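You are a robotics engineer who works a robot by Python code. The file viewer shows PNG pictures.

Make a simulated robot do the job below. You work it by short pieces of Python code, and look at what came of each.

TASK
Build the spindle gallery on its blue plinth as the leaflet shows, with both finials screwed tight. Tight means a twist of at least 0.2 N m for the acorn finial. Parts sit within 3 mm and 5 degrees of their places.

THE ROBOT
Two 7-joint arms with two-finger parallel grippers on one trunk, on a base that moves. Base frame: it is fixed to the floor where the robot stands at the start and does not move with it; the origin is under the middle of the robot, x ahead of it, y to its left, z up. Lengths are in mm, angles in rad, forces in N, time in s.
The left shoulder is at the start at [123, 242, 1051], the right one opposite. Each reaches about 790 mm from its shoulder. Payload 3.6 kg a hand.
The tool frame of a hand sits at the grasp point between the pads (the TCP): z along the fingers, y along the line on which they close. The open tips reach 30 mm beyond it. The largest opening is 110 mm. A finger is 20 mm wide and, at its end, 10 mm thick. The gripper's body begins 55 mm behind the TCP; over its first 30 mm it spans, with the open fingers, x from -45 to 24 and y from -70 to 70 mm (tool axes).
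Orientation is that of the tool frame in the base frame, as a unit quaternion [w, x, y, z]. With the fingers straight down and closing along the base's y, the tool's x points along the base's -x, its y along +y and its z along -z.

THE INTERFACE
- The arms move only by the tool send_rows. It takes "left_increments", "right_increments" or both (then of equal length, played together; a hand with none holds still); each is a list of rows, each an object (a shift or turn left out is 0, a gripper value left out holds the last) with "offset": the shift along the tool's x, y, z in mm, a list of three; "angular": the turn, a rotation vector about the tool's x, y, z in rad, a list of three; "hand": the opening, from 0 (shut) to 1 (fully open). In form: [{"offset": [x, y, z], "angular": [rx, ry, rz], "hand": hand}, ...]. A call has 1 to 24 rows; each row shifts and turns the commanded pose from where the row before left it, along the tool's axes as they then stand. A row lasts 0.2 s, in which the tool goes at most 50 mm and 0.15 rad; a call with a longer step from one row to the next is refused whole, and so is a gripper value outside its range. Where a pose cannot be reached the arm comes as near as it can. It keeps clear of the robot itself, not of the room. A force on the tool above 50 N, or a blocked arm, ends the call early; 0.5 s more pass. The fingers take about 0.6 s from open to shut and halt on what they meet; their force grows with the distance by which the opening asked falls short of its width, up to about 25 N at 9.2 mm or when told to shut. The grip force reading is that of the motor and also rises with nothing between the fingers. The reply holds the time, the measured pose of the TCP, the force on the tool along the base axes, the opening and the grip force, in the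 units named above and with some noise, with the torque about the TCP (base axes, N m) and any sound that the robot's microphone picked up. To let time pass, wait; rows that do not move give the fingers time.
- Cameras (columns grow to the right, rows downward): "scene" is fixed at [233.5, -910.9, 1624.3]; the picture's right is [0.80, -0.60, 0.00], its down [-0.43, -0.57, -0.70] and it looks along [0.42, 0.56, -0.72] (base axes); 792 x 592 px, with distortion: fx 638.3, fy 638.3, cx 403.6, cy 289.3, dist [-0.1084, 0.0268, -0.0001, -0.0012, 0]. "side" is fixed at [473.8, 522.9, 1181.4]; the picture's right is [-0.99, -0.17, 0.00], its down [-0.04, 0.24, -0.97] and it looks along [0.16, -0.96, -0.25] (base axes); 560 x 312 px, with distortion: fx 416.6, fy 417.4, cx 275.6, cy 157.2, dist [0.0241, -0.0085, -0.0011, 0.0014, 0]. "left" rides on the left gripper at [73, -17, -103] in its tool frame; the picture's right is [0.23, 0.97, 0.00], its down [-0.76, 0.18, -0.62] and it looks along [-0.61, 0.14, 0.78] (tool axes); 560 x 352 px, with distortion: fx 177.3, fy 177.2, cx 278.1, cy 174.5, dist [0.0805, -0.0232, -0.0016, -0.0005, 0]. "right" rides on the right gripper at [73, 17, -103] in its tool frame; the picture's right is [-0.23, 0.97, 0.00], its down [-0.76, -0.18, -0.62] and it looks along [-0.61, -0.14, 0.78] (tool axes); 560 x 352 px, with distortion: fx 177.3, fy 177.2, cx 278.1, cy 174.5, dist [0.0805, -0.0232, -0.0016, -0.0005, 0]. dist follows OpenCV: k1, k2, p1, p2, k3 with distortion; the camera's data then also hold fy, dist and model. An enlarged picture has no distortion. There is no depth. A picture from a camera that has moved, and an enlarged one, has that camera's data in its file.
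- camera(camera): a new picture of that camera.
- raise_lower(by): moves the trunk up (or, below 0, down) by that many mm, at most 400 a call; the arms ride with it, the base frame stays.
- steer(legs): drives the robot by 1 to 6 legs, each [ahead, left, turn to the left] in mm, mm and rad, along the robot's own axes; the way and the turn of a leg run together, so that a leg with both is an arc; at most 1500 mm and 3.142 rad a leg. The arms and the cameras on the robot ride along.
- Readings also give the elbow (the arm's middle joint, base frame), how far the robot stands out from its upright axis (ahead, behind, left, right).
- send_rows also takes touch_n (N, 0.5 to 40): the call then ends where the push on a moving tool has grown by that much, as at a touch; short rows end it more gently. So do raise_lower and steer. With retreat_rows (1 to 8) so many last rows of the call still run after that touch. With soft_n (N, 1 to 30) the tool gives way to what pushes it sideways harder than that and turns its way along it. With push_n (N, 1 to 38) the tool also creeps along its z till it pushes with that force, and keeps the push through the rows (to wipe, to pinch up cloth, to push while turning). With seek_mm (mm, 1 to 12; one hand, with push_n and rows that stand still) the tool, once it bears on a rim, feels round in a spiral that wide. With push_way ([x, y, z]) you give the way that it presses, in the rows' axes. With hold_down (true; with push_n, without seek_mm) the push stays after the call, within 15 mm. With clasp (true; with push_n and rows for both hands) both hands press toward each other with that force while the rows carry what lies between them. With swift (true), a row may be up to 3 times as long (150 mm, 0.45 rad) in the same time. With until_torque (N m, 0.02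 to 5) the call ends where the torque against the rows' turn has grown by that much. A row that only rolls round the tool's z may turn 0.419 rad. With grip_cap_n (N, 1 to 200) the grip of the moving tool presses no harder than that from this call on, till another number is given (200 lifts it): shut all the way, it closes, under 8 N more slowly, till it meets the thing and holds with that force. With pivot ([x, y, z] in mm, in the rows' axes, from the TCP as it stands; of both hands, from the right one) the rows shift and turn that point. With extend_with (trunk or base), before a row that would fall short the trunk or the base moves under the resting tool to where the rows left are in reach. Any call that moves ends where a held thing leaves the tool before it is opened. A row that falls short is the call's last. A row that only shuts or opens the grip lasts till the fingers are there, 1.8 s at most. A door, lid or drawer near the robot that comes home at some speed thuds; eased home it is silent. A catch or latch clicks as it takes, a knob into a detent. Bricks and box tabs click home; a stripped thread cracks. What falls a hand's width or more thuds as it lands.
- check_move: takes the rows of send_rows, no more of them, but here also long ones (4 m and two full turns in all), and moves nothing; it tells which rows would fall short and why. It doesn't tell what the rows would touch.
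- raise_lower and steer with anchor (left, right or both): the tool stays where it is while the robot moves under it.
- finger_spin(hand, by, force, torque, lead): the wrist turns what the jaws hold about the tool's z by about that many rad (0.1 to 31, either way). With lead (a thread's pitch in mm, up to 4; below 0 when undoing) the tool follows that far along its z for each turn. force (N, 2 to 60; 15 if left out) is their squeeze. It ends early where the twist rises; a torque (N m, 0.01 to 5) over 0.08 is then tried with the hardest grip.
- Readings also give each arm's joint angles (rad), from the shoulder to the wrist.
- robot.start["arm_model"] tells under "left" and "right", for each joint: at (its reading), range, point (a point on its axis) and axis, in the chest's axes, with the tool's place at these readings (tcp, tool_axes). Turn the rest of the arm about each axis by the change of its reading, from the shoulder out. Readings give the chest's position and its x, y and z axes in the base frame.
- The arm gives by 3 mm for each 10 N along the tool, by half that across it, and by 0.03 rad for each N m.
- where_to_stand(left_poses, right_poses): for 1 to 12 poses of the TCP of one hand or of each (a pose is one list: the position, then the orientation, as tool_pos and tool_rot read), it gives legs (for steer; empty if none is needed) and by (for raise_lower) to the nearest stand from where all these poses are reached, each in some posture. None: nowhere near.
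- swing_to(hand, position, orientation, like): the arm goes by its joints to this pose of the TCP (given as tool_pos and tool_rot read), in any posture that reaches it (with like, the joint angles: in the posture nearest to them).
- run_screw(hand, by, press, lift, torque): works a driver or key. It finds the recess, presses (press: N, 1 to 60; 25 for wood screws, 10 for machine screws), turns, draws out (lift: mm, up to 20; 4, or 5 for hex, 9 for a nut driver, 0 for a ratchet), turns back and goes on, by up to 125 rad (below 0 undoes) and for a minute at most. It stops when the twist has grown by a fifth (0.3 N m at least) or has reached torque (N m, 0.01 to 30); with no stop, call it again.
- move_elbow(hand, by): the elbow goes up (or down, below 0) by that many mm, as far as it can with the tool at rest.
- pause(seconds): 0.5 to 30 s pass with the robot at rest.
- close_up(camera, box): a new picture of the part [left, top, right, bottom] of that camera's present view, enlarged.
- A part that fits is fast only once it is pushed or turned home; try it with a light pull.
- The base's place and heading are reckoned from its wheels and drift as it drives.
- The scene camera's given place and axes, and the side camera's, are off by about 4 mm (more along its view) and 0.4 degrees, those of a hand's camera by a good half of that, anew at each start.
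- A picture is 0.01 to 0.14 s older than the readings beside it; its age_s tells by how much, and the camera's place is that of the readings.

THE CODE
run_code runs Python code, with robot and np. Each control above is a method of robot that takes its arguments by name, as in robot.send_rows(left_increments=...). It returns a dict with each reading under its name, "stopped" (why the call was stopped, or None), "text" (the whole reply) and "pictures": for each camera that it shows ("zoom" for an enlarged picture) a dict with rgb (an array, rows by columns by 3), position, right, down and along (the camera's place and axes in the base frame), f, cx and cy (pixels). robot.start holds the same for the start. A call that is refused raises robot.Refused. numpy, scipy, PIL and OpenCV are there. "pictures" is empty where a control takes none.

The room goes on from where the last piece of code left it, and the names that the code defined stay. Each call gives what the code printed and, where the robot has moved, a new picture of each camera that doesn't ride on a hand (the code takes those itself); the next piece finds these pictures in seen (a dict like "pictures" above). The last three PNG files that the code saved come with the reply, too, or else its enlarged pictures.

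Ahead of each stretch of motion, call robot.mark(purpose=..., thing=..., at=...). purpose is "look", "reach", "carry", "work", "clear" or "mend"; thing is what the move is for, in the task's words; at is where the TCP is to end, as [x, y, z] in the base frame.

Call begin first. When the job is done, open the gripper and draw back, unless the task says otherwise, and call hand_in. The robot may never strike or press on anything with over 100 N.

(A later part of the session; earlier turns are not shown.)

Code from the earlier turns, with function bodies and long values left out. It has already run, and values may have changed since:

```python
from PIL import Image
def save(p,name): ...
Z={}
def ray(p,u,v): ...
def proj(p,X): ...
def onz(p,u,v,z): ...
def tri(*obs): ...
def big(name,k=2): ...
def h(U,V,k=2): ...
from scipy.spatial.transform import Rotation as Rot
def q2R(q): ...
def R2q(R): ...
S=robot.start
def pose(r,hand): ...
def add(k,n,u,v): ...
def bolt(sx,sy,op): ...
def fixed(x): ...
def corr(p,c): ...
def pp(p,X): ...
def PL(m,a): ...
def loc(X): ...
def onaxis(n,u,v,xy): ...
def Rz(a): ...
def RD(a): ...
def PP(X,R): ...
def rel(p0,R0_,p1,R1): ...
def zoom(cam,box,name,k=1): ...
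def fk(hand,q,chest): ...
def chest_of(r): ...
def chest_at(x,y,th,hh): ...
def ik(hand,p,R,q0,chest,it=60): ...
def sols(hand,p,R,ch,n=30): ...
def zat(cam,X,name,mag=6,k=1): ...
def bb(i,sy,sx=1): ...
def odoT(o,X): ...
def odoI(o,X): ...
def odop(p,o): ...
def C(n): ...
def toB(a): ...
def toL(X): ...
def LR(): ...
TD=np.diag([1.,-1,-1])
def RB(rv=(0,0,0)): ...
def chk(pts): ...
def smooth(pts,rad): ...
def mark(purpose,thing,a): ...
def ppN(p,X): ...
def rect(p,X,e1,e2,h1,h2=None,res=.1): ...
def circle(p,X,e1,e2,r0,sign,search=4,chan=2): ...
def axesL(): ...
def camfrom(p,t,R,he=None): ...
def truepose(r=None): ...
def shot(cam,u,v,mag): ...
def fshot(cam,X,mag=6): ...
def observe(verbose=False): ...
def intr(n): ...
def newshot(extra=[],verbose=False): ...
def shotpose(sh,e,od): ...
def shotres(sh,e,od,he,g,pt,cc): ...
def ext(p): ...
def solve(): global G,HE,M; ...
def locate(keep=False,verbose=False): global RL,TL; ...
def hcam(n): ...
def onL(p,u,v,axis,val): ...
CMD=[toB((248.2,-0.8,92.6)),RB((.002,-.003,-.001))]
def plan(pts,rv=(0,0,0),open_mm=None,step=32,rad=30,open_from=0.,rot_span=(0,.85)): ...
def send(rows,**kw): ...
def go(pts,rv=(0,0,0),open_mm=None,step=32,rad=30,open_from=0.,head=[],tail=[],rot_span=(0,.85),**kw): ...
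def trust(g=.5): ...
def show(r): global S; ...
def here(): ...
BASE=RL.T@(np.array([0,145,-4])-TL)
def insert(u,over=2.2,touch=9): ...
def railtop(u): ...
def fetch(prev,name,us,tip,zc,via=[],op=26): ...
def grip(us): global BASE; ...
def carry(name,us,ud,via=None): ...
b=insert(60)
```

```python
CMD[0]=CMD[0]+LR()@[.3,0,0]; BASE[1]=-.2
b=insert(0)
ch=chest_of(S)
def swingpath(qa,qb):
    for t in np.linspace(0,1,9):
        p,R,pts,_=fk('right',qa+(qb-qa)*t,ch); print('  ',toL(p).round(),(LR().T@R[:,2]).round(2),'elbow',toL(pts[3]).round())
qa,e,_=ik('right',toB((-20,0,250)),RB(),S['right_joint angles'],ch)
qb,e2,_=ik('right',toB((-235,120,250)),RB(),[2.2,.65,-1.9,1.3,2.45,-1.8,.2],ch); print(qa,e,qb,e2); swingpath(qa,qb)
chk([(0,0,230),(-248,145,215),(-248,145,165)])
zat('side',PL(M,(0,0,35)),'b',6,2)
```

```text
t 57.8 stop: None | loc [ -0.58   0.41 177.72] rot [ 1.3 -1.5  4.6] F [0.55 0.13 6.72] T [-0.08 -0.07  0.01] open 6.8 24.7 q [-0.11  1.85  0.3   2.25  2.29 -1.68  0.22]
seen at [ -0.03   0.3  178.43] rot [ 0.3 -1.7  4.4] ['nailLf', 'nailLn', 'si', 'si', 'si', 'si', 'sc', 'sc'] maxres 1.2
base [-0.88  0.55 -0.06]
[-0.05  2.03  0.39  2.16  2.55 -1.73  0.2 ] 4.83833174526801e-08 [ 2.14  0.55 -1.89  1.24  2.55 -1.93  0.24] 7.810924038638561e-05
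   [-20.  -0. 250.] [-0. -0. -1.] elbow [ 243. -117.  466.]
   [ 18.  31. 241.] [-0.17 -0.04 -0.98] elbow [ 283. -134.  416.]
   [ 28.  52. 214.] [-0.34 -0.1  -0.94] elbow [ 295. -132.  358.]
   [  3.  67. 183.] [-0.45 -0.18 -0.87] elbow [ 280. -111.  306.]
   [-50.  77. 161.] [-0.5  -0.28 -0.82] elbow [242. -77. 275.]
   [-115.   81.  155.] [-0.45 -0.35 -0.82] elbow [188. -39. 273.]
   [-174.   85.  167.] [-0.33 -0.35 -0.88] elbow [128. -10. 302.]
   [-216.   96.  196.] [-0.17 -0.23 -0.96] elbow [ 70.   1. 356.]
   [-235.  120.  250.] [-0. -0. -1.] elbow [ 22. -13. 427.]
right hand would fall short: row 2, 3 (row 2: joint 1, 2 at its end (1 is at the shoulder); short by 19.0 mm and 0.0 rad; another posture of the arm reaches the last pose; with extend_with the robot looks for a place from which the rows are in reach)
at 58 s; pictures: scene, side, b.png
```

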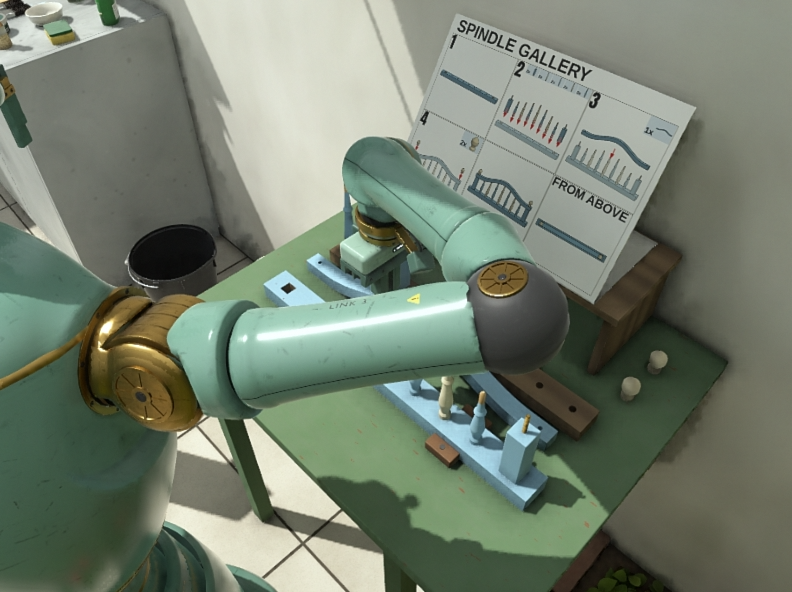

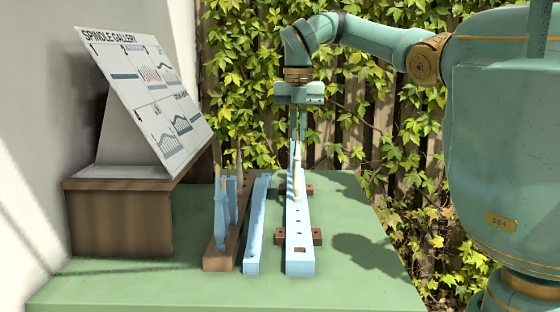

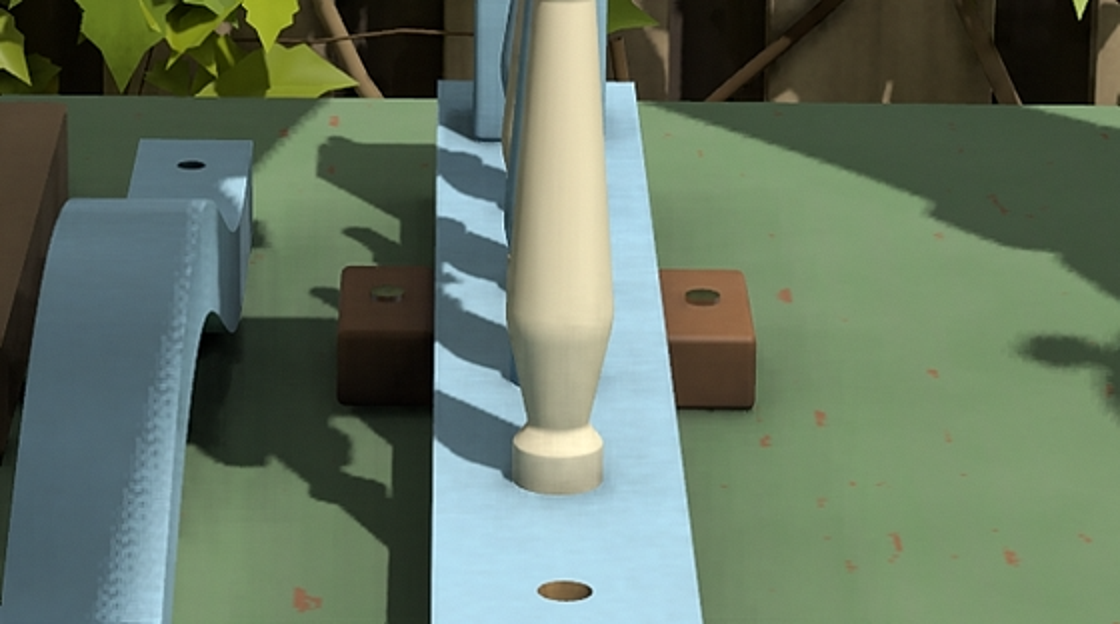

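```python
LEAN=(0,.28,0); RLn=Rot.from_rotvec(LEAN).as_matrix()@TD
g=np.array([-248,145,157.3-10.5])-RLn@[0,0,19]; print(g)
p=here(); rows=plan([(p[0],p[1],226),(g[0],145,222),g],rv=LEAN,step=34,rad=22,rot_span=(.15,.8))
c=robot.check_move(right_increments=rows)['text']; print(c)
if 'every' in c:
    mark('clear','tallest cream spindle',(0,0,226)); send([{'hand':26/110}])
    mark('reach','tall blue spindle',g); send(rows+[{}]); locate(); trust(.4)
    if np.abs(TL-g).max()<2.5:
        send([{'hand':0},{}]); locate(); BASE=RL.T@(np.array([-248,145,-4])-TL); print('base in tool',BASE); BASE[1]=.1
    zoom('right',[220,5,340,80],'c0',2); zat('scene',PL(M,(-248,145,100)),'a',5)
```

```text
[-242.75  145.    165.06]
every row is in reach
t 58.8 stop: None | loc [  0.21   0.28 176.52] rot [-1.5 -1.3  4.6] F [-0.01  0.03  1.04] T [ 0.02 -0.01 -0.01] open 25.9 0.0 q [-0.12  1.86  0.3   2.24  2.3  -1.68  0.21]
t 62.9 stop: None | loc [-243.82  143.14  164.02] rot [ -3.5 279.3   9. ] F [-0.45 -0.94  0.7 ] T [-0.01 -0.02 -0.02] open 25.9 0.0 q [-1.    2.52  0.96  1.33  2.48 -1.24 -0.19]
seen at [-245.31  143.66  164.12] rot [ -3.6 280.3   8.6] ['rl_hL', 'si', 'si', 'si', 'si'] maxres 2.6
  seen-cmd [-2.56 -1.34 -0.94] [-2.4  0.3  9. ]
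at 63 s; pictures: scene, side, c0.png, a.png
```

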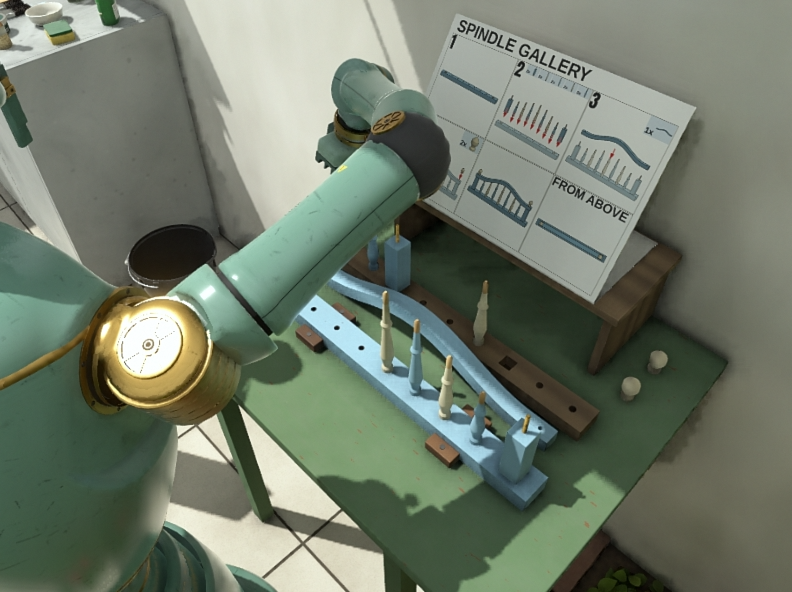

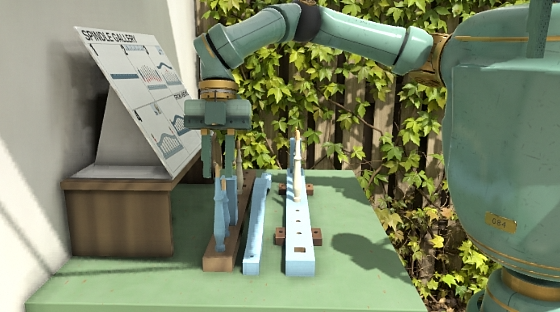

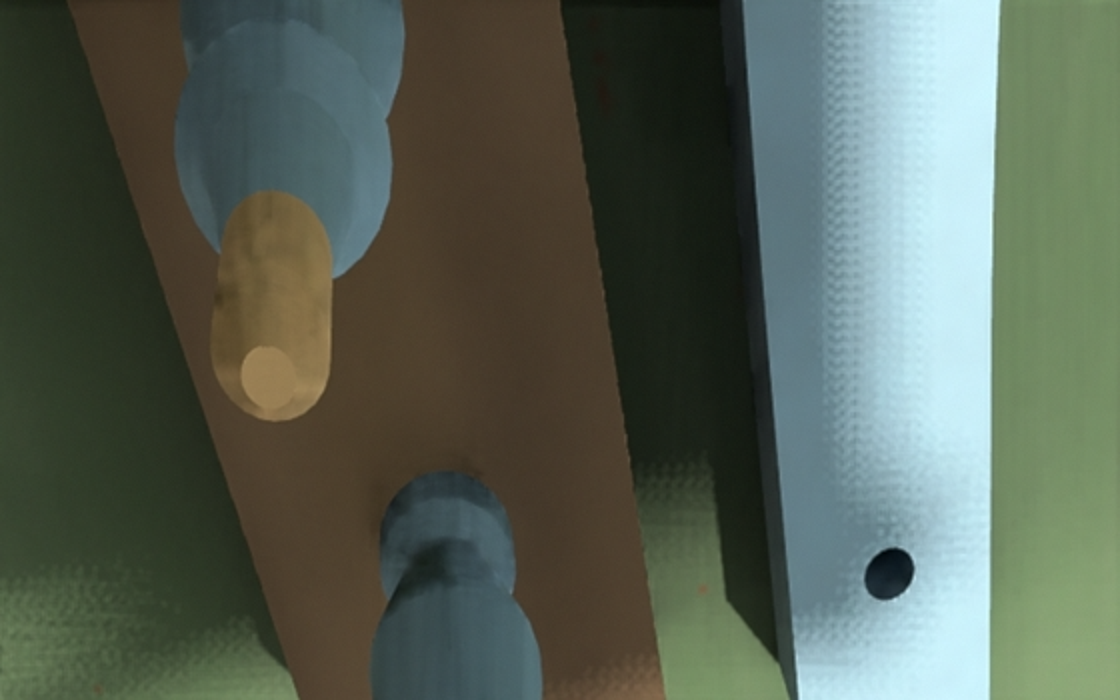

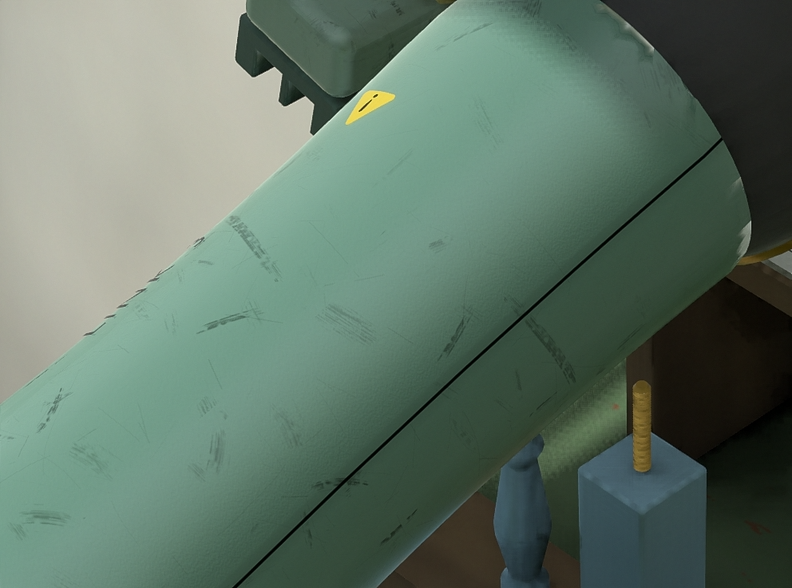

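```python
rows=plan([(here()[0],145.2,g[2])],rv=LEAN); rows[-1]['hand']=0
send(rows+[{},{},{}]); locate(); BASE=RL.T@(np.array([-248.1,145,-4])-TL); print('base in tool',BASE); BASE[1]=.1
zoom('right',[220,5,340,80],'c0',0)
if 5<S['right_opening']<10 and S['right_grasp_force']>20:
    p=here(); tg=np.array([-60,0,0])-RLn@BASE; mark('carry','tall blue spindle',tg)
    go([(p[0],p[1],tg[2]+58),tg+[0,0,58],tg+[0,0,26]],rv=LEAN,step=30,rad=20,tail=[{}])
    locate();trust(.5); print('base',TL+RL@BASE)
    zat('scene',PL(M,(-60,0,35)),'a',6);zat('side',PL(M,(-60,0,35)),'b',6,2); zoom('right',[220,5,340,80],'c',0)
    Image.fromarray(np.hstack([Z['c0']['rgb'],Z['c']['rgb']])).save('c.png')
```

```text
t 63.7 stop: None | loc [-245.62  144.54  165.22] rot [ -0.6 279.   -1. ] F [-0.32  0.16  0.4 ] T [-0.01  0.02 -0.03] open 6.8 25.4 q [-1.    2.52  0.95  1.34  2.47 -1.24 -0.18]
seen at [-245.01  143.64  165.12] rot [ -1.8 278.2  -1. ] ['rl_hL', 'si', 'si', 'si', 'si'] maxres 1.4
base in tool [ 43.48  -1.68 163.46]
t 67.0 stop: None | loc [-55.24  -0.08 194.42] rot [ -3.5 279.3  -1. ] F [-0.53 -0.12 -1.  ] T [ 0.    0.03 -0.04] open 6.8 25.3 q [-0.4   1.75  0.68  2.24  2.27 -1.53  0.18]
seen at [-55.79  -1.09 195.09] rot [ -3.1 279.9  -1.4] ['h1', 'nailLf', 'nailLn', 'si', 'si', 'si', 'si', 'sc', 'sc'] maxres 1.8
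  seen-cmd [ 0.82 -1.19 -0.02] [-3.2 -0.1 -1. ]
base [-59.16  -1.73  25.98]
at 67 s; pictures: scene, side, a.png, b.png, c.png
```

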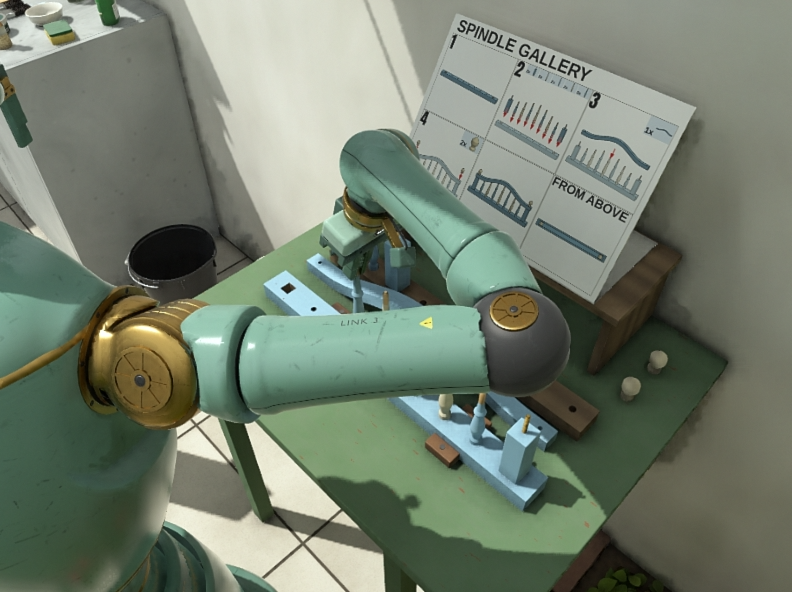

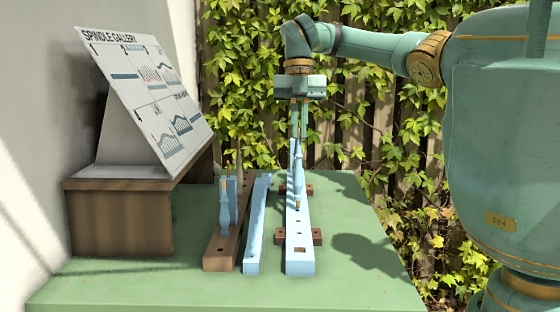

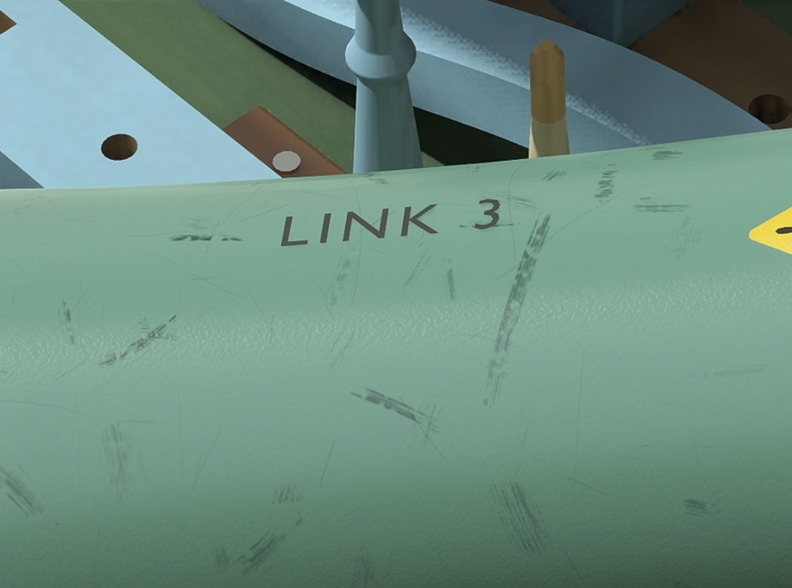

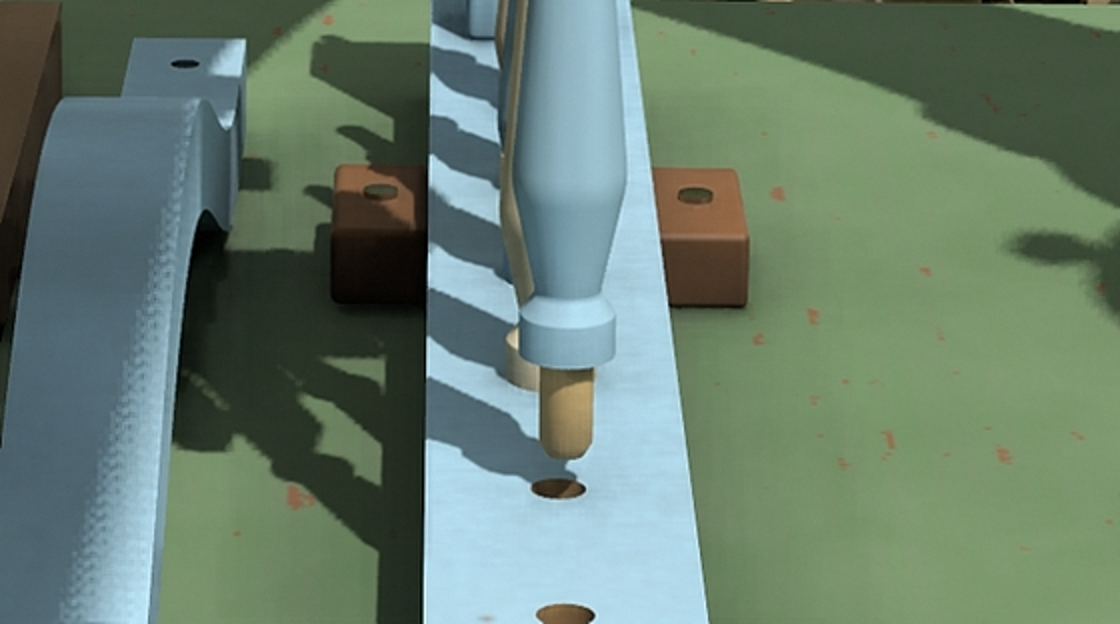

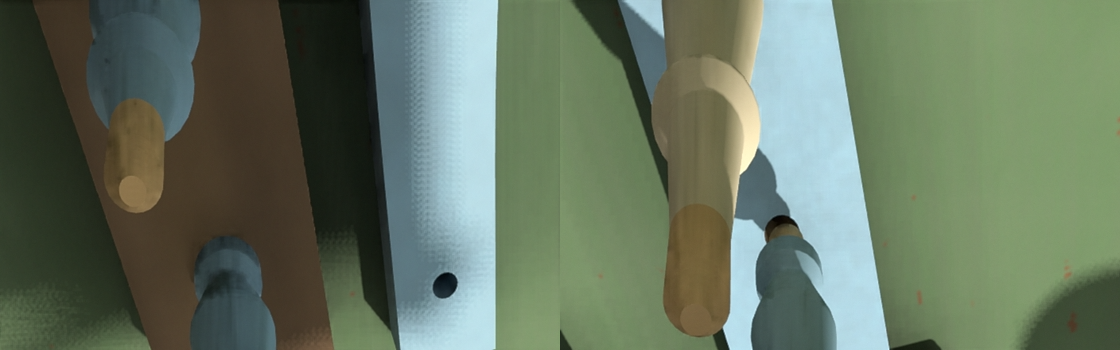

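```python
def insert(u,over=2.2,touch=9,rv=(0,0,0),d=(0,0)):
    tgt=np.array([u+d[0],d[1],0])-Rot.from_rotvec(rv).as_matrix()@TD@BASE; z0=here()[2]
    go([(tgt[0],tgt[1],z0-4),(tgt[0],tgt[1],tgt[2]-over)],rv=rv,step=7,rad=2,touch_n=touch,tail=[{},{}],rot_span=(0,.25))
    locate(); b=TL+RL@BASE; print('base',b); return b
b=insert(-60,rv=LEAN,d=(0,.3))
if abs(b[2])<.8 and fetch('tall blue spindle','medium cream spindle',62,134,215): carry('medium cream spindle',62,-120)
```

```text
t 68.8 stop: None | loc [-56.83  -0.53 168.72] rot [  6.5 279.9   1.8] F [-0.29 -0.33  4.12] T [-0.05 -0.    0.  ] open 6.8 25.0 q [-0.51  1.74  0.71  2.26  2.17 -1.46  0.17]
seen at [-57.01  -0.26 168.48] rot [  6.2 278.1   0.9] ['nailLf', 'nailLn', 'si', 'si', 'si', 'si', 'sc', 'sc'] maxres 0.9
base [-60.08   0.69  -0.63]
t 69.8 stop: None | loc [-56.78  -0.24 168.82] rot [  5.  278.4   0.3] F [-0.08 -0.09  0.82] T [-0.03 -0.02 -0.02] open 25.8 0.1 q [-0.51  1.74  0.7   2.25  2.17 -1.46  0.17]
t 72.6 stop: None | loc [ 60.65 145.47 141.12] rot [-2.8  0.2  3.1] F [-0.43  1.08 -0.7 ] T [-0.01 -0.02  0.  ] open 25.8 0.1 q [-0.64  1.86  0.65  1.64  2.26 -1.65 -0.29]
seen at [ 60.76 145.53 142.68] rot [-1.1  0.5  2.8] ['si', 'si', 'si', 'si'] maxres 2.6
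  seen-cmd [-1.24  0.53  0.88] [-1.1  0.5  2.8]
t 73.4 stop: None | loc [ 60.85 145.44 143.42] rot [-2.8  0.2  3.1] F [0.23 0.17 0.17] T [ 0.02 -0.    0.05] open 6.6 25.3 q [-0.64  1.87  0.65  1.63  2.26 -1.65 -0.3 ]
seen at [ 61.11 145.9  143.3 ] rot [-0.9 -0.9  3.6] ['h2', 'si', 'si', 'si', 'si'] maxres 1.0
base in tool [  0.76   0.77 147.3 ]
t 77.2 stop: None | loc [-119.85   -0.09  173.22] rot [0.  0.  3.1] F [-1.03 -0.14 -0.1 ] T [ 0.01  0.02 -0.01] open 6.6 24.8 q [-0.65  2.24  0.78  2.11  2.29 -1.45  0.35]
seen at [-119.79   -0.07  174.05] rot [0.9 0.4 3.9] ['nailLf', 'nailLn', 'si', 'si', 'si', 'si'] maxres 1.4
  seen-cmd [ 0.97 -0.22  0.75] [0.9 0.4 3.9]
base [-119.1    -0.08   26.75]
at 77 s; pictures: scene, side, b.png, c.png
```

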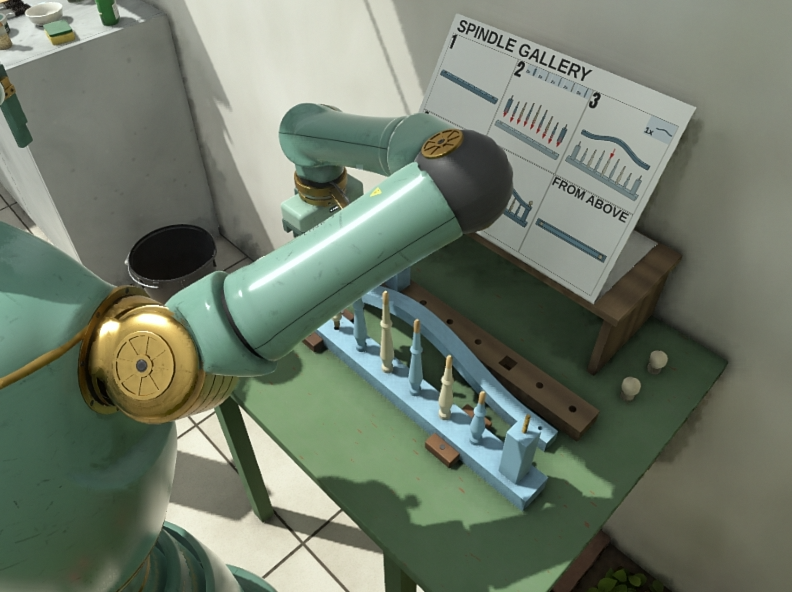

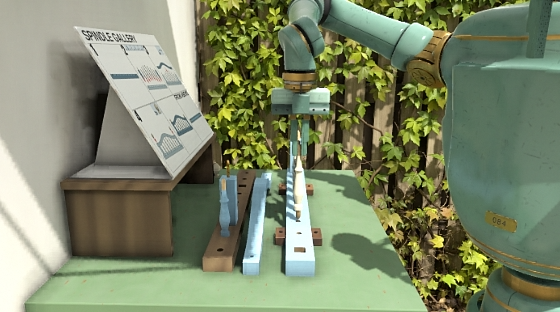

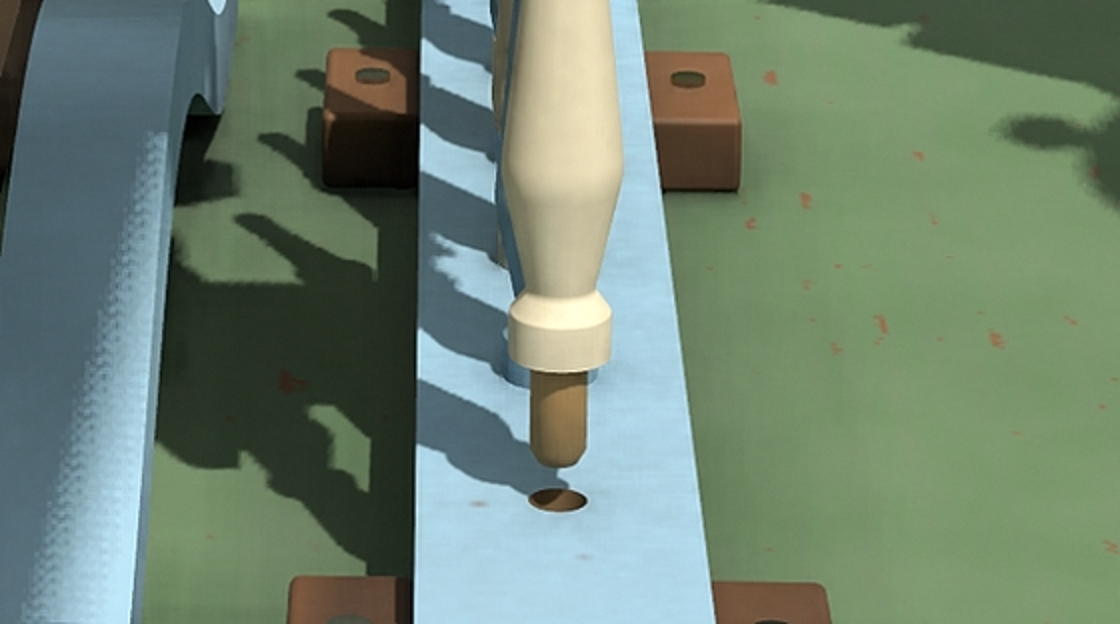

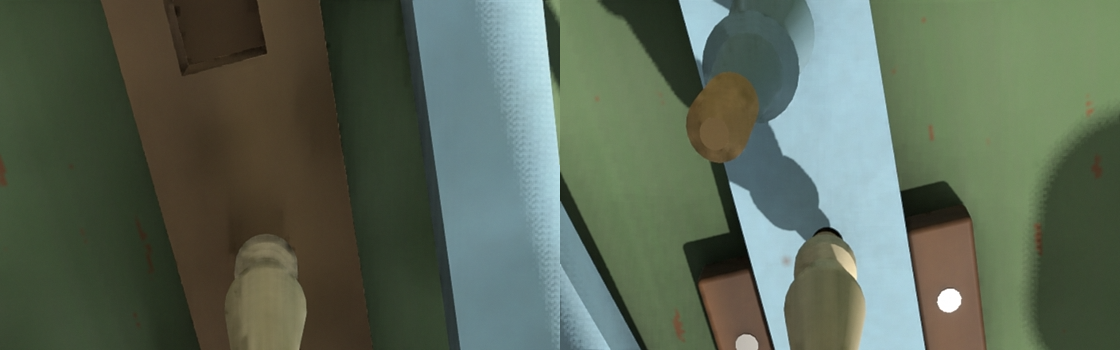

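```python
b=insert(-120)
p=here(); c=robot.check_move(right_increments=plan([(p[0],p[1],190),(-186,145,190),(-186,145,121)]))['text']; print(c)
if 'every' in c and abs(b[2])<.9 and fetch('medium cream spindle','short blue spindle',-186,113.2,188): carry('short blue spindle',-186,-180)
```

```text
t 79.0 stop: None | loc [-122.26   -0.62  146.92] rot [-0.2 -2.8 -5.4] F [ 0.67 -0.33  4.97] T [-0.07 -0.11  0.01] open 6.6 25.0 q [-0.71  2.25  0.76  2.11  2.21 -1.38  0.36]
seen at [-121.72    0.22  147.24] rot [-0.5 -3.  -4.9] ['nailLf', 'nailLn', 'si', 'si', 'si', 'si'] maxres 1.5
base [-120.53   -0.01   -0.06]
every row is in reach
t 80.2 stop: None | loc [-122.28   -0.11  146.82] rot [-1.5 -1.3 -5.4] F [0.49 0.07 0.15] T [-0.   -0.01  0.02] open 25.4 0.0 q [-0.71  2.25  0.76  2.11  2.21 -1.38  0.36]
t 82.7 stop: None | loc [-187.1   145.73  121.22] rot [ 2.4 -5.9 -5.4] F [-0.92  0.55 -0.1 ] T [ 0.03  0.01 -0.02] open 25.4 0.1 q [-1.02  2.54  0.86  1.34  2.4  -1.41 -0.07]
seen at [-186.42  145.73  121.94] rot [ 3.1 -4.7 -2.9] ['h1', 'nailLf', 'nailLn', 'rl_hL', 'si', 'si', 'si', 'si'] maxres 1.2
  seen-cmd [-0.42  0.73  0.94] [ 3.1 -4.7 -2.9]
t 83.4 stop: None | loc [-186.29  145.09  121.42] rot [ 2.4 -5.9 -5.4] F [-0.2  -0.01 -0.21] T [0.   0.01 0.04] open 6.5 25.5 q [-1.02  2.54  0.86  1.35  2.4  -1.41 -0.07]
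seen at [-185.67  145.39  122.22] rot [ 2.8 -4.4 -3.4] ['h1', 'nailLf', 'nailLn', 'rl_hL', 'si', 'si', 'si', 'si'] maxres 1.3
base in tool [ -0.88   0.75 126.22]
t 85.9 stop: None | loc [-177.8    -0.87  151.52] rot [ 1.5  1.3 -2.6] F [-0.1   0.02  0.6 ] T [0.   0.   0.03] open 6.5 24.7 q [-0.77  2.44  0.81  1.99  2.27 -1.31  0.38]
seen at [-178.27   -0.83  151.69] rot [ 2.6  2.1 -2.7] ['nailLf', 'nailLn', 'rl_hL', 'si', 'si', 'si', 'si'] maxres 0.8
  seen-cmd [ 0.86 -0.98 -0.52] [ 2.6  2.1 -2.7]
base [-179.41   -0.64   25.48]
at 86 s; pictures: scene, side, b.png, c.png
```

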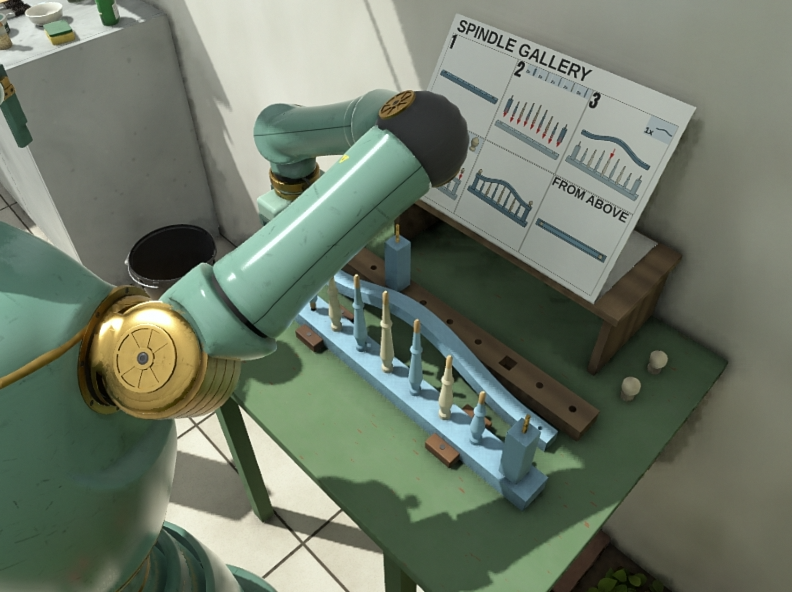

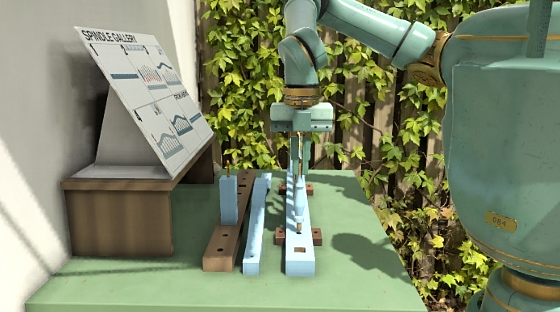

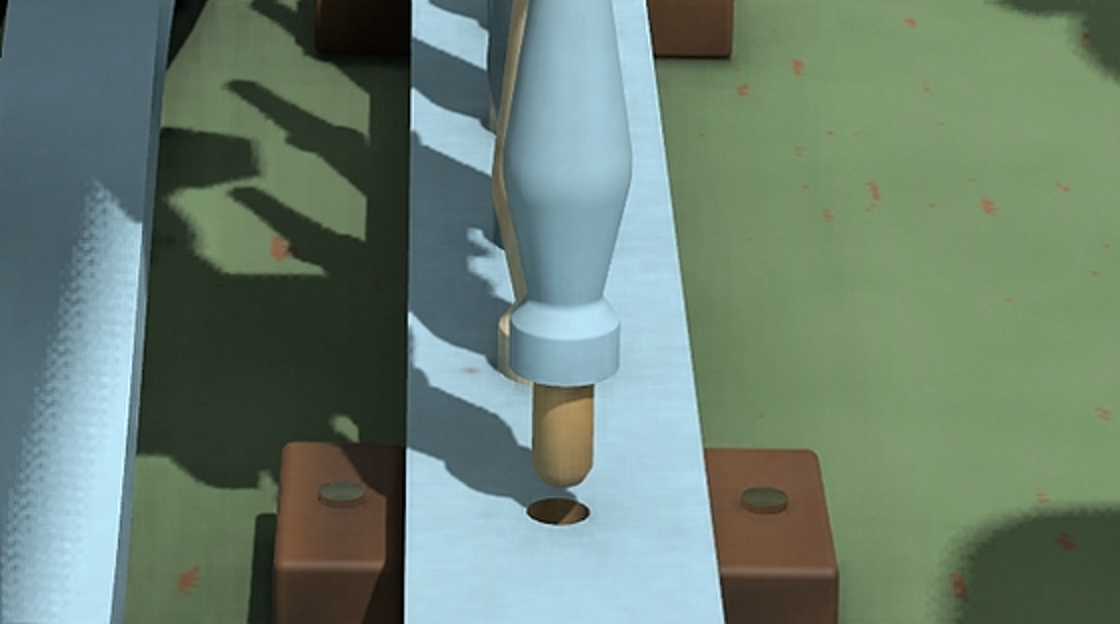

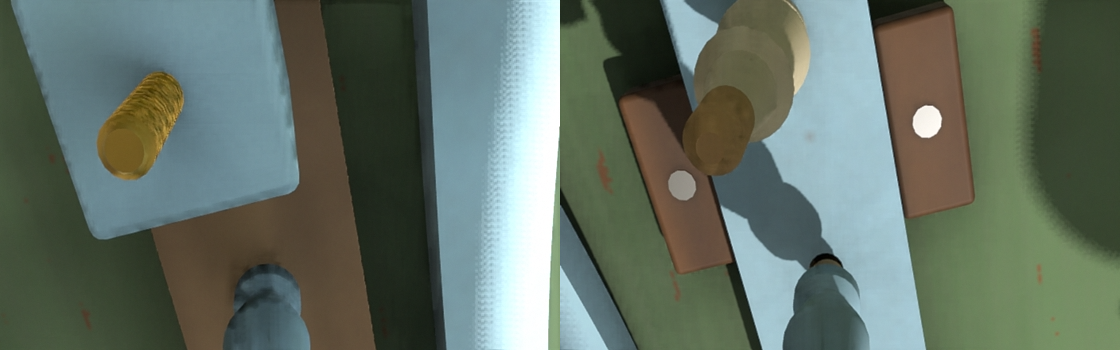

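```python
b=insert(-180,d=(.3,0))
p=here(); c=robot.check_move(right_increments=plan([(p[0],p[1],188),(-124,145,188),(-124,145,88),(-124,145,150),(-250,0,150),(-250,0,89)],rad=1))['text']; print(c)
if 'every' in c and abs(b[2])<.9:
    mark('clear','short blue spindle',(p[0],p[1],188)); send([{'hand':26/110}])
    mark('reach','left post',(-124,145,88))
    go([(p[0],p[1],188),(-124,145,188),(-124,145,88)],step=32,rad=22,open_mm=54,open_from=.1,tail=[{}]); locate(); trust(.4)
    if abs(TL[0]+124)<2.5 and abs(TL[1]-145)<2:
        send([{'hand':0},{}]); locate(); BASE=RL.T@(np.array([-124,145,-4])-TL); print('base in tool',BASE); BASE[1]=.1
        zoom('right',[220,75,340,150],'c0',0)
        p=here(); mark('carry','left post',(-250,0,92))
        go([(p[0],p[1],152),(-250-BASE[0],0,152),(-250-BASE[0],0,120)],step=28,rad=20,tail=[{}]); locate(); trust(.5); print('base',TL+RL@BASE)
        zat('side',PL(M,(-250,0,25)),'b',6,2); zoom('right',[220,75,340,150],'c',0)
        Image.fromarray(np.hstack([Z['c0']['rgb'],Z['c']['rgb']])).save('c.png')
```

```text
t 87.7 stop: None | loc [-178.54    0.16  124.42] rot [ 1.3 -1.5 -2.6] F [ 0.51 -1.2   7.27] T [-0.06 -0.08  0.02] open 6.5 24.6 q [-0.83  2.46  0.79  1.98  2.2  -1.25  0.38]
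seen at [-179.05    0.43  126.06] rot [ 1.3  0.1 -2.6] ['nailLn', 'rl_hL', 'si', 'si', 'si', 'si'] maxres 2.7
base [-179.94    0.45   -0.15]
right hand would fall short: row 22 (row 22: joint 1, 2 at its end (1 is at the shoulder); short by 13.0 mm and 0.0 rad; another posture of the arm reaches the last pose; with extend_with the robot looks for a place from which the rows are in reach)
at 88 s; pictures: scene, side, 442_zoom.png, 443_zoom.png, 444_zoom.png
```

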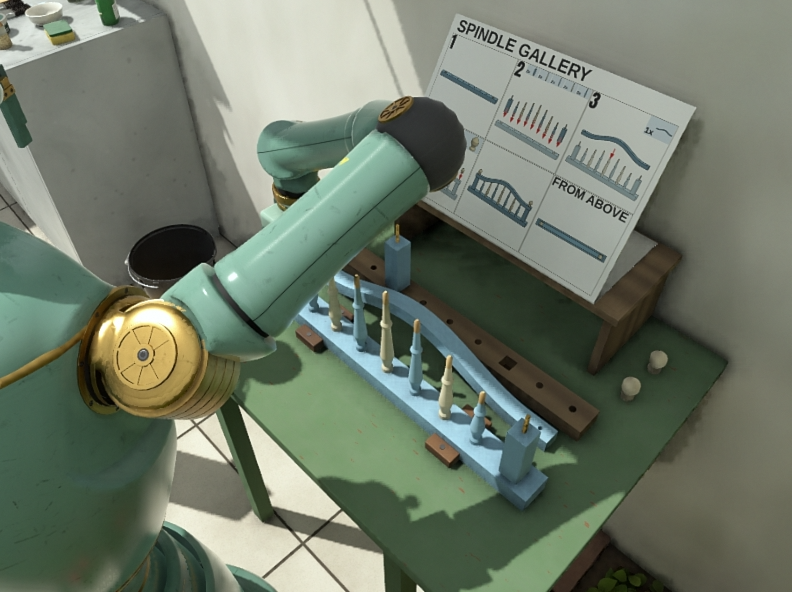

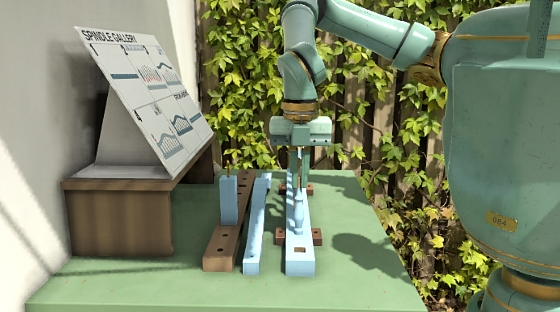

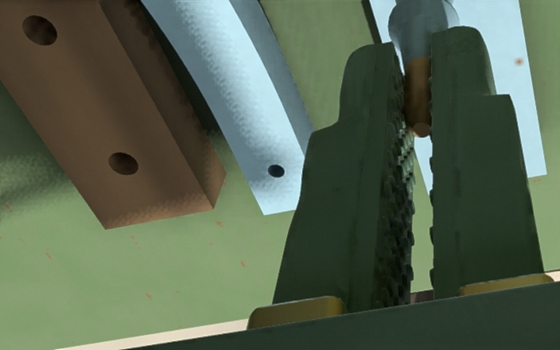

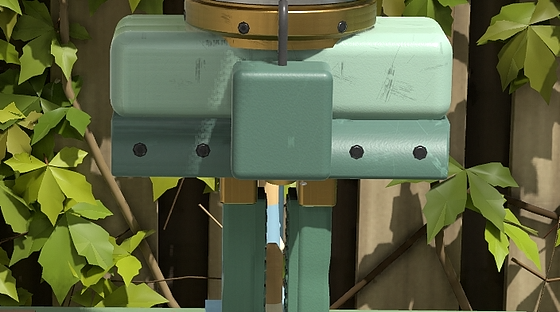

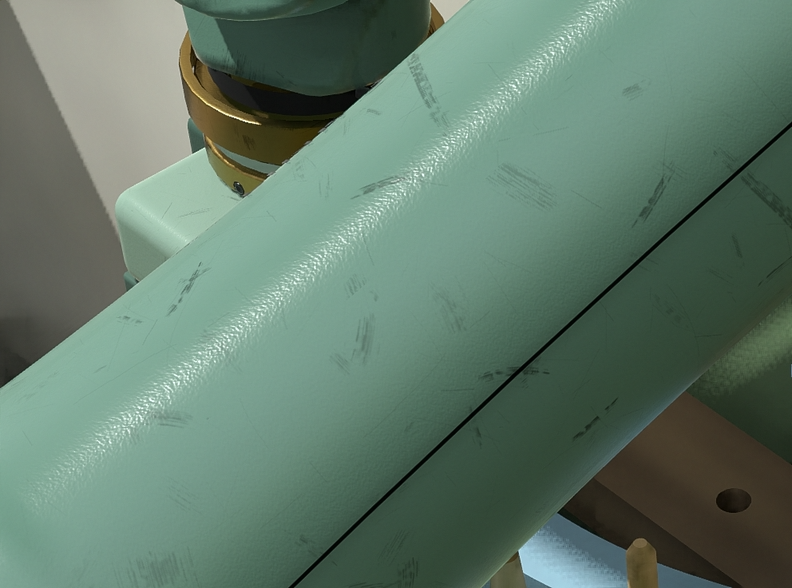

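```python
LEAN=(0,.2,0); RLn=Rot.from_rotvec(LEAN).as_matrix()@TD; g=np.array([-121,145,92])
p=here(); c=robot.check_move(right_increments=plan([(p[0],p[1],188),(-121,145,188),g,(-121,145,155),(-247,0,155),(-247,0,92)],rv=LEAN,rad=1,rot_span=(.1,.35)))['text']; print(c)
if 'every' in c:
    mark('clear','short blue spindle',(p[0],p[1],188)); send([{'hand':26/110}])
    mark('reach','left post',g)
    go([(p[0],p[1],188),(g[0],145,188),g],rv=LEAN,step=32,rad=22,open_mm=54,open_from=.1,tail=[{}],rot_span=(.1,.75)); locate(); trust(.4)
    if abs(TL[0]-g[0])<4 and abs(TL[1]-145)<2:
        send([{'hand':0},{}]); locate(); BASE=RL.T@(np.array([-124,145,-4])-TL); print('base in tool',BASE); BASE[1]=.1
        zoom('right',[220,45,340,120],'c0',0)
        p=here(); tg=np.array([-250,0,0])-RLn@BASE; mark('carry','left post',tg)
        go([(p[0],p[1],tg[2]+58),tg+[0,0,58],tg+[0,0,27]],rv=LEAN,step=28,rad=20,tail=[{}]); locate(); trust(.5); print('base',TL+RL@BASE)
        zat('side',PL(M,(-250,0,25)),'b',6,2); zoom('right',[220,45,340,120],'c',0)
        Image.fromarray(np.hstack([Z['c0']['rgb'],Z['c']['rgb']])).save('c.png')
```

```text
every row is in reach
t 89.2 stop: None | loc [-178.46    0.65  124.42] rot [-4.6 -3.9 -2.6] F [-0.2  -0.28  0.5 ] T [-0.01 -0.02  0.01] open 25.8 0.1 q [-0.83  2.46  0.79  1.98  2.21 -1.26  0.37]
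t 92.2 stop: None | loc [-120.33  144.69   89.82] rot [ -1.  201.9   4. ] F [-0.5   0.69 -0.3 ] T [ 0.01  0.03 -0.03] open 53.6 0.1 q [-0.99  2.25  0.78  1.54  2.3  -1.13 -0.3 ]
seen at [-119.55  145.44   91.56] rot [ -2.3 201.1   4.5] ['nailLf', 'si', 'si', 'si', 'si'] maxres 2.9
  seen-cmd [ 1.45  0.44 -0.44] [-1.9  1.1  4.7]
t 93.3 stop: None | loc [-120.37  145.1    91.52] rot [ -2.8 197.7   5.3] F [ 0.19 -0.01  0.18] T [ 0.    0.03 -0.01] open 31.6 24.8 q [-0.99  2.25  0.79  1.54  2.3  -1.13 -0.3 ]
seen at [-120.28  145.47   91.53] rot [ -3.9 198.2   4.7] ['nailLf', 'rl_hL', 'si', 'si', 'si', 'si'] maxres 0.6
base in tool [15.16  0.13 94.39]
t 96.4 stop: None | loc [-247.76    0.48  120.62] rot [  0.5 203.3  -4.5] F [-0.01 -0.71 -0.5 ] T [-0.02  0.01  0.03] open 31.6 25.0 q [-0.93  2.52  0.89  1.91  2.1  -1.05  0.36]
seen at [-247.87    0.25  121.3 ] rot [  2.6 203.5  -4.5] ['rl_hL', 'si', 'si', 'si', 'si'] maxres 1.1
  seen-cmd [-1.76  0.15 -1.22] [ 2.1  3.5 -4.7]
base [-252.09    0.38   25.8 ]
at 96 s; pictures: scene, side, b.png, c.png
```

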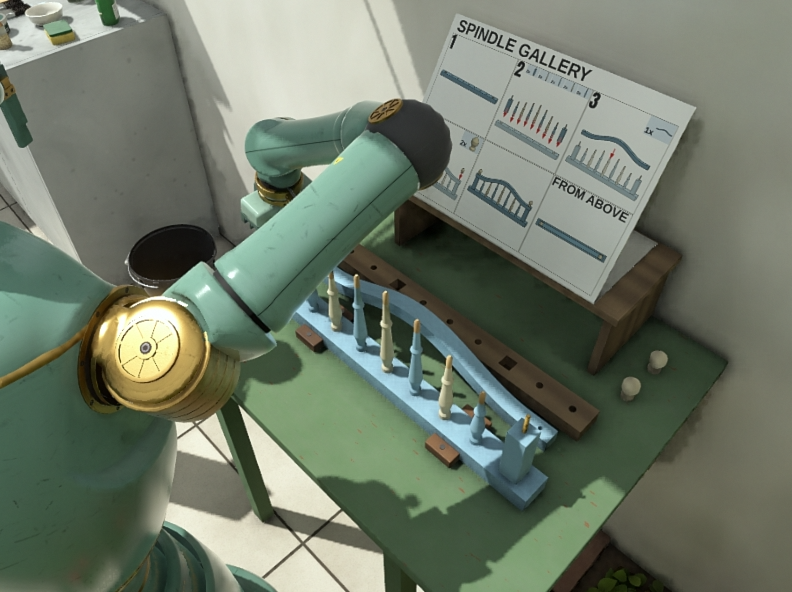

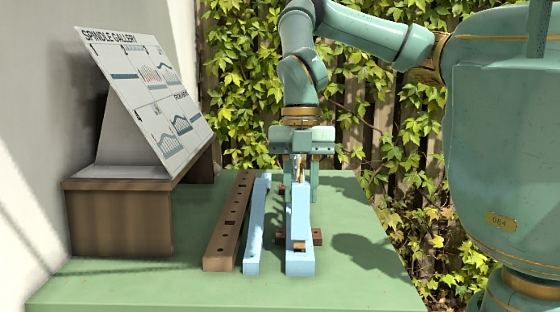

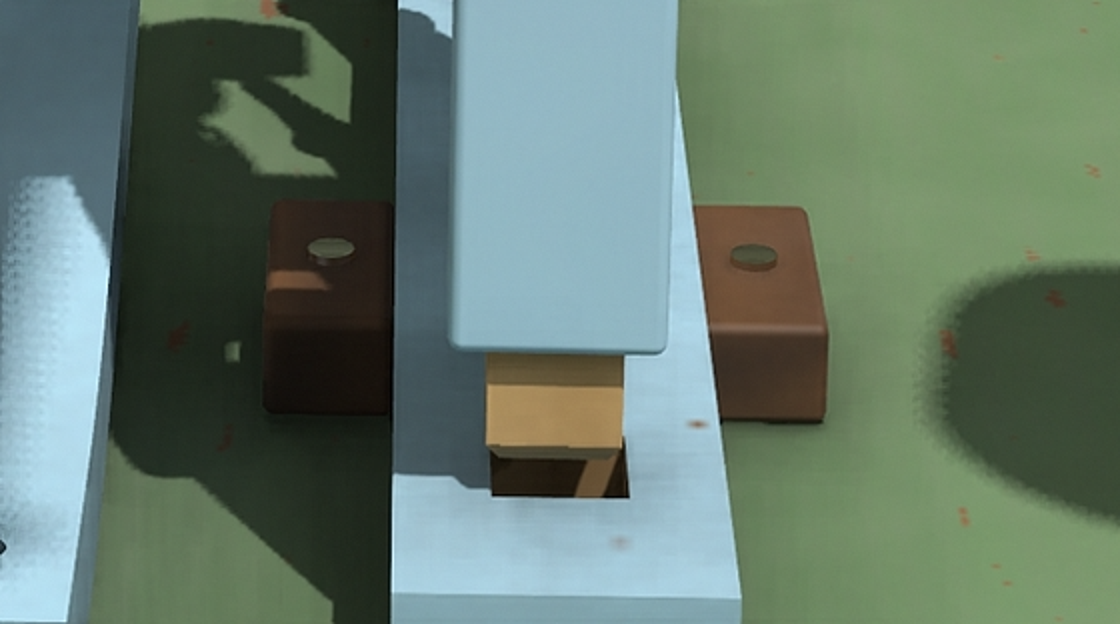

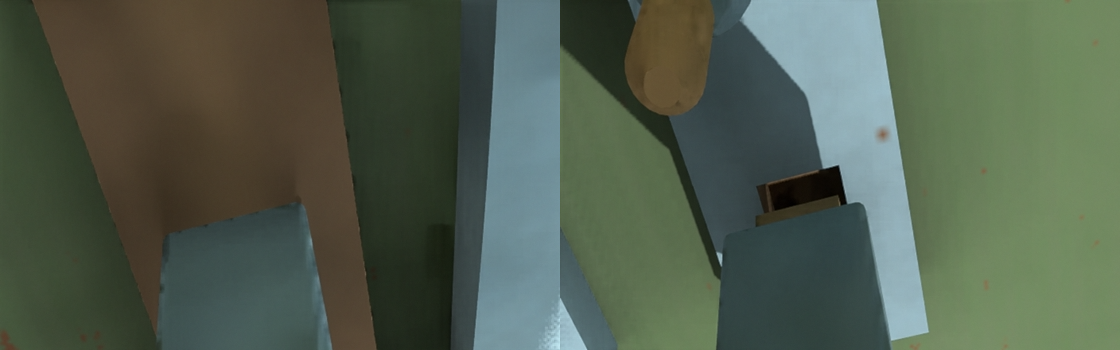

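```python
b=insert(-250,rv=LEAN,d=(.5,-.3),over=2.5)
if abs(b[2])<.9:
    p=here(); rows=plan([(p[0],p[1],195),(-150,75,195),(-17.4,85.3,170),(-17.4,85.3,52)],step=36,rad=[22,40,35],rot_span=(.22,.65))
    c=robot.check_move(right_increments=rows)['text']; print(c)
    if 'every' in c:
        mark('clear','left post',(p[0],p[1],195)); send([{'hand':50/110}])
        mark('reach','top rail',(-17.4,85.3,52)); send(rows+[{}]); locate(); trust(.4)
zat('side',PL(M,(-100,40,85)),'b',2.5,2); zoom('right',[130,0,430,190],'c',2); zat('scene',PL(M,(130,0,100)),'a',3.5)
```

```text
t 98.3 stop: None | loc [-246.34   -0.16   94.92] rot [ -2.6 200.6  -3.2] F [ 2.07 -0.14  6.62] T [-0.09 -0.02 -0.01] open 31.6 25.2 q [-0.98  2.53  0.87  1.9   2.03 -0.99  0.36]
seen at [-246.03   -0.09   94.98] rot [ -1.4 200.5  -3.8] ['rl_hL', 'si', 'si', 'si', 'si'] maxres 0.8
base [-249.97   -0.34   -0.54]
every row is in reach
t 99.8 stop: None | loc [-246.56    0.39   95.12] rot [ -2.8 197.7  -3.2] F [ 0.23 -0.59 -0.18] T [-0.   -0.02  0.01] open 50.7 0.0 q [-0.98  2.53  0.87  1.89  2.04 -0.99  0.35]
t 103.6 stop: None | loc [-18.01  85.32  52.42] rot [-0.4 -5.6  3.1] F [0.13 0.18 0.1 ] T [-0.   -0.03 -0.02] open 50.7 0.1 q [-0.92  2.    0.67  1.85  2.   -1.28 -0.07]
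seen at [-17.89  86.53  52.85] rot [-0.5 -5.5  2.7] ['si', 'si', 'si', 'si'] maxres 2.0
  seen-cmd [-0.49  1.23  0.85] [-0.5 -5.5  2.7]
at 104 s; pictures: scene, side, b.png, c.png, a.png
```

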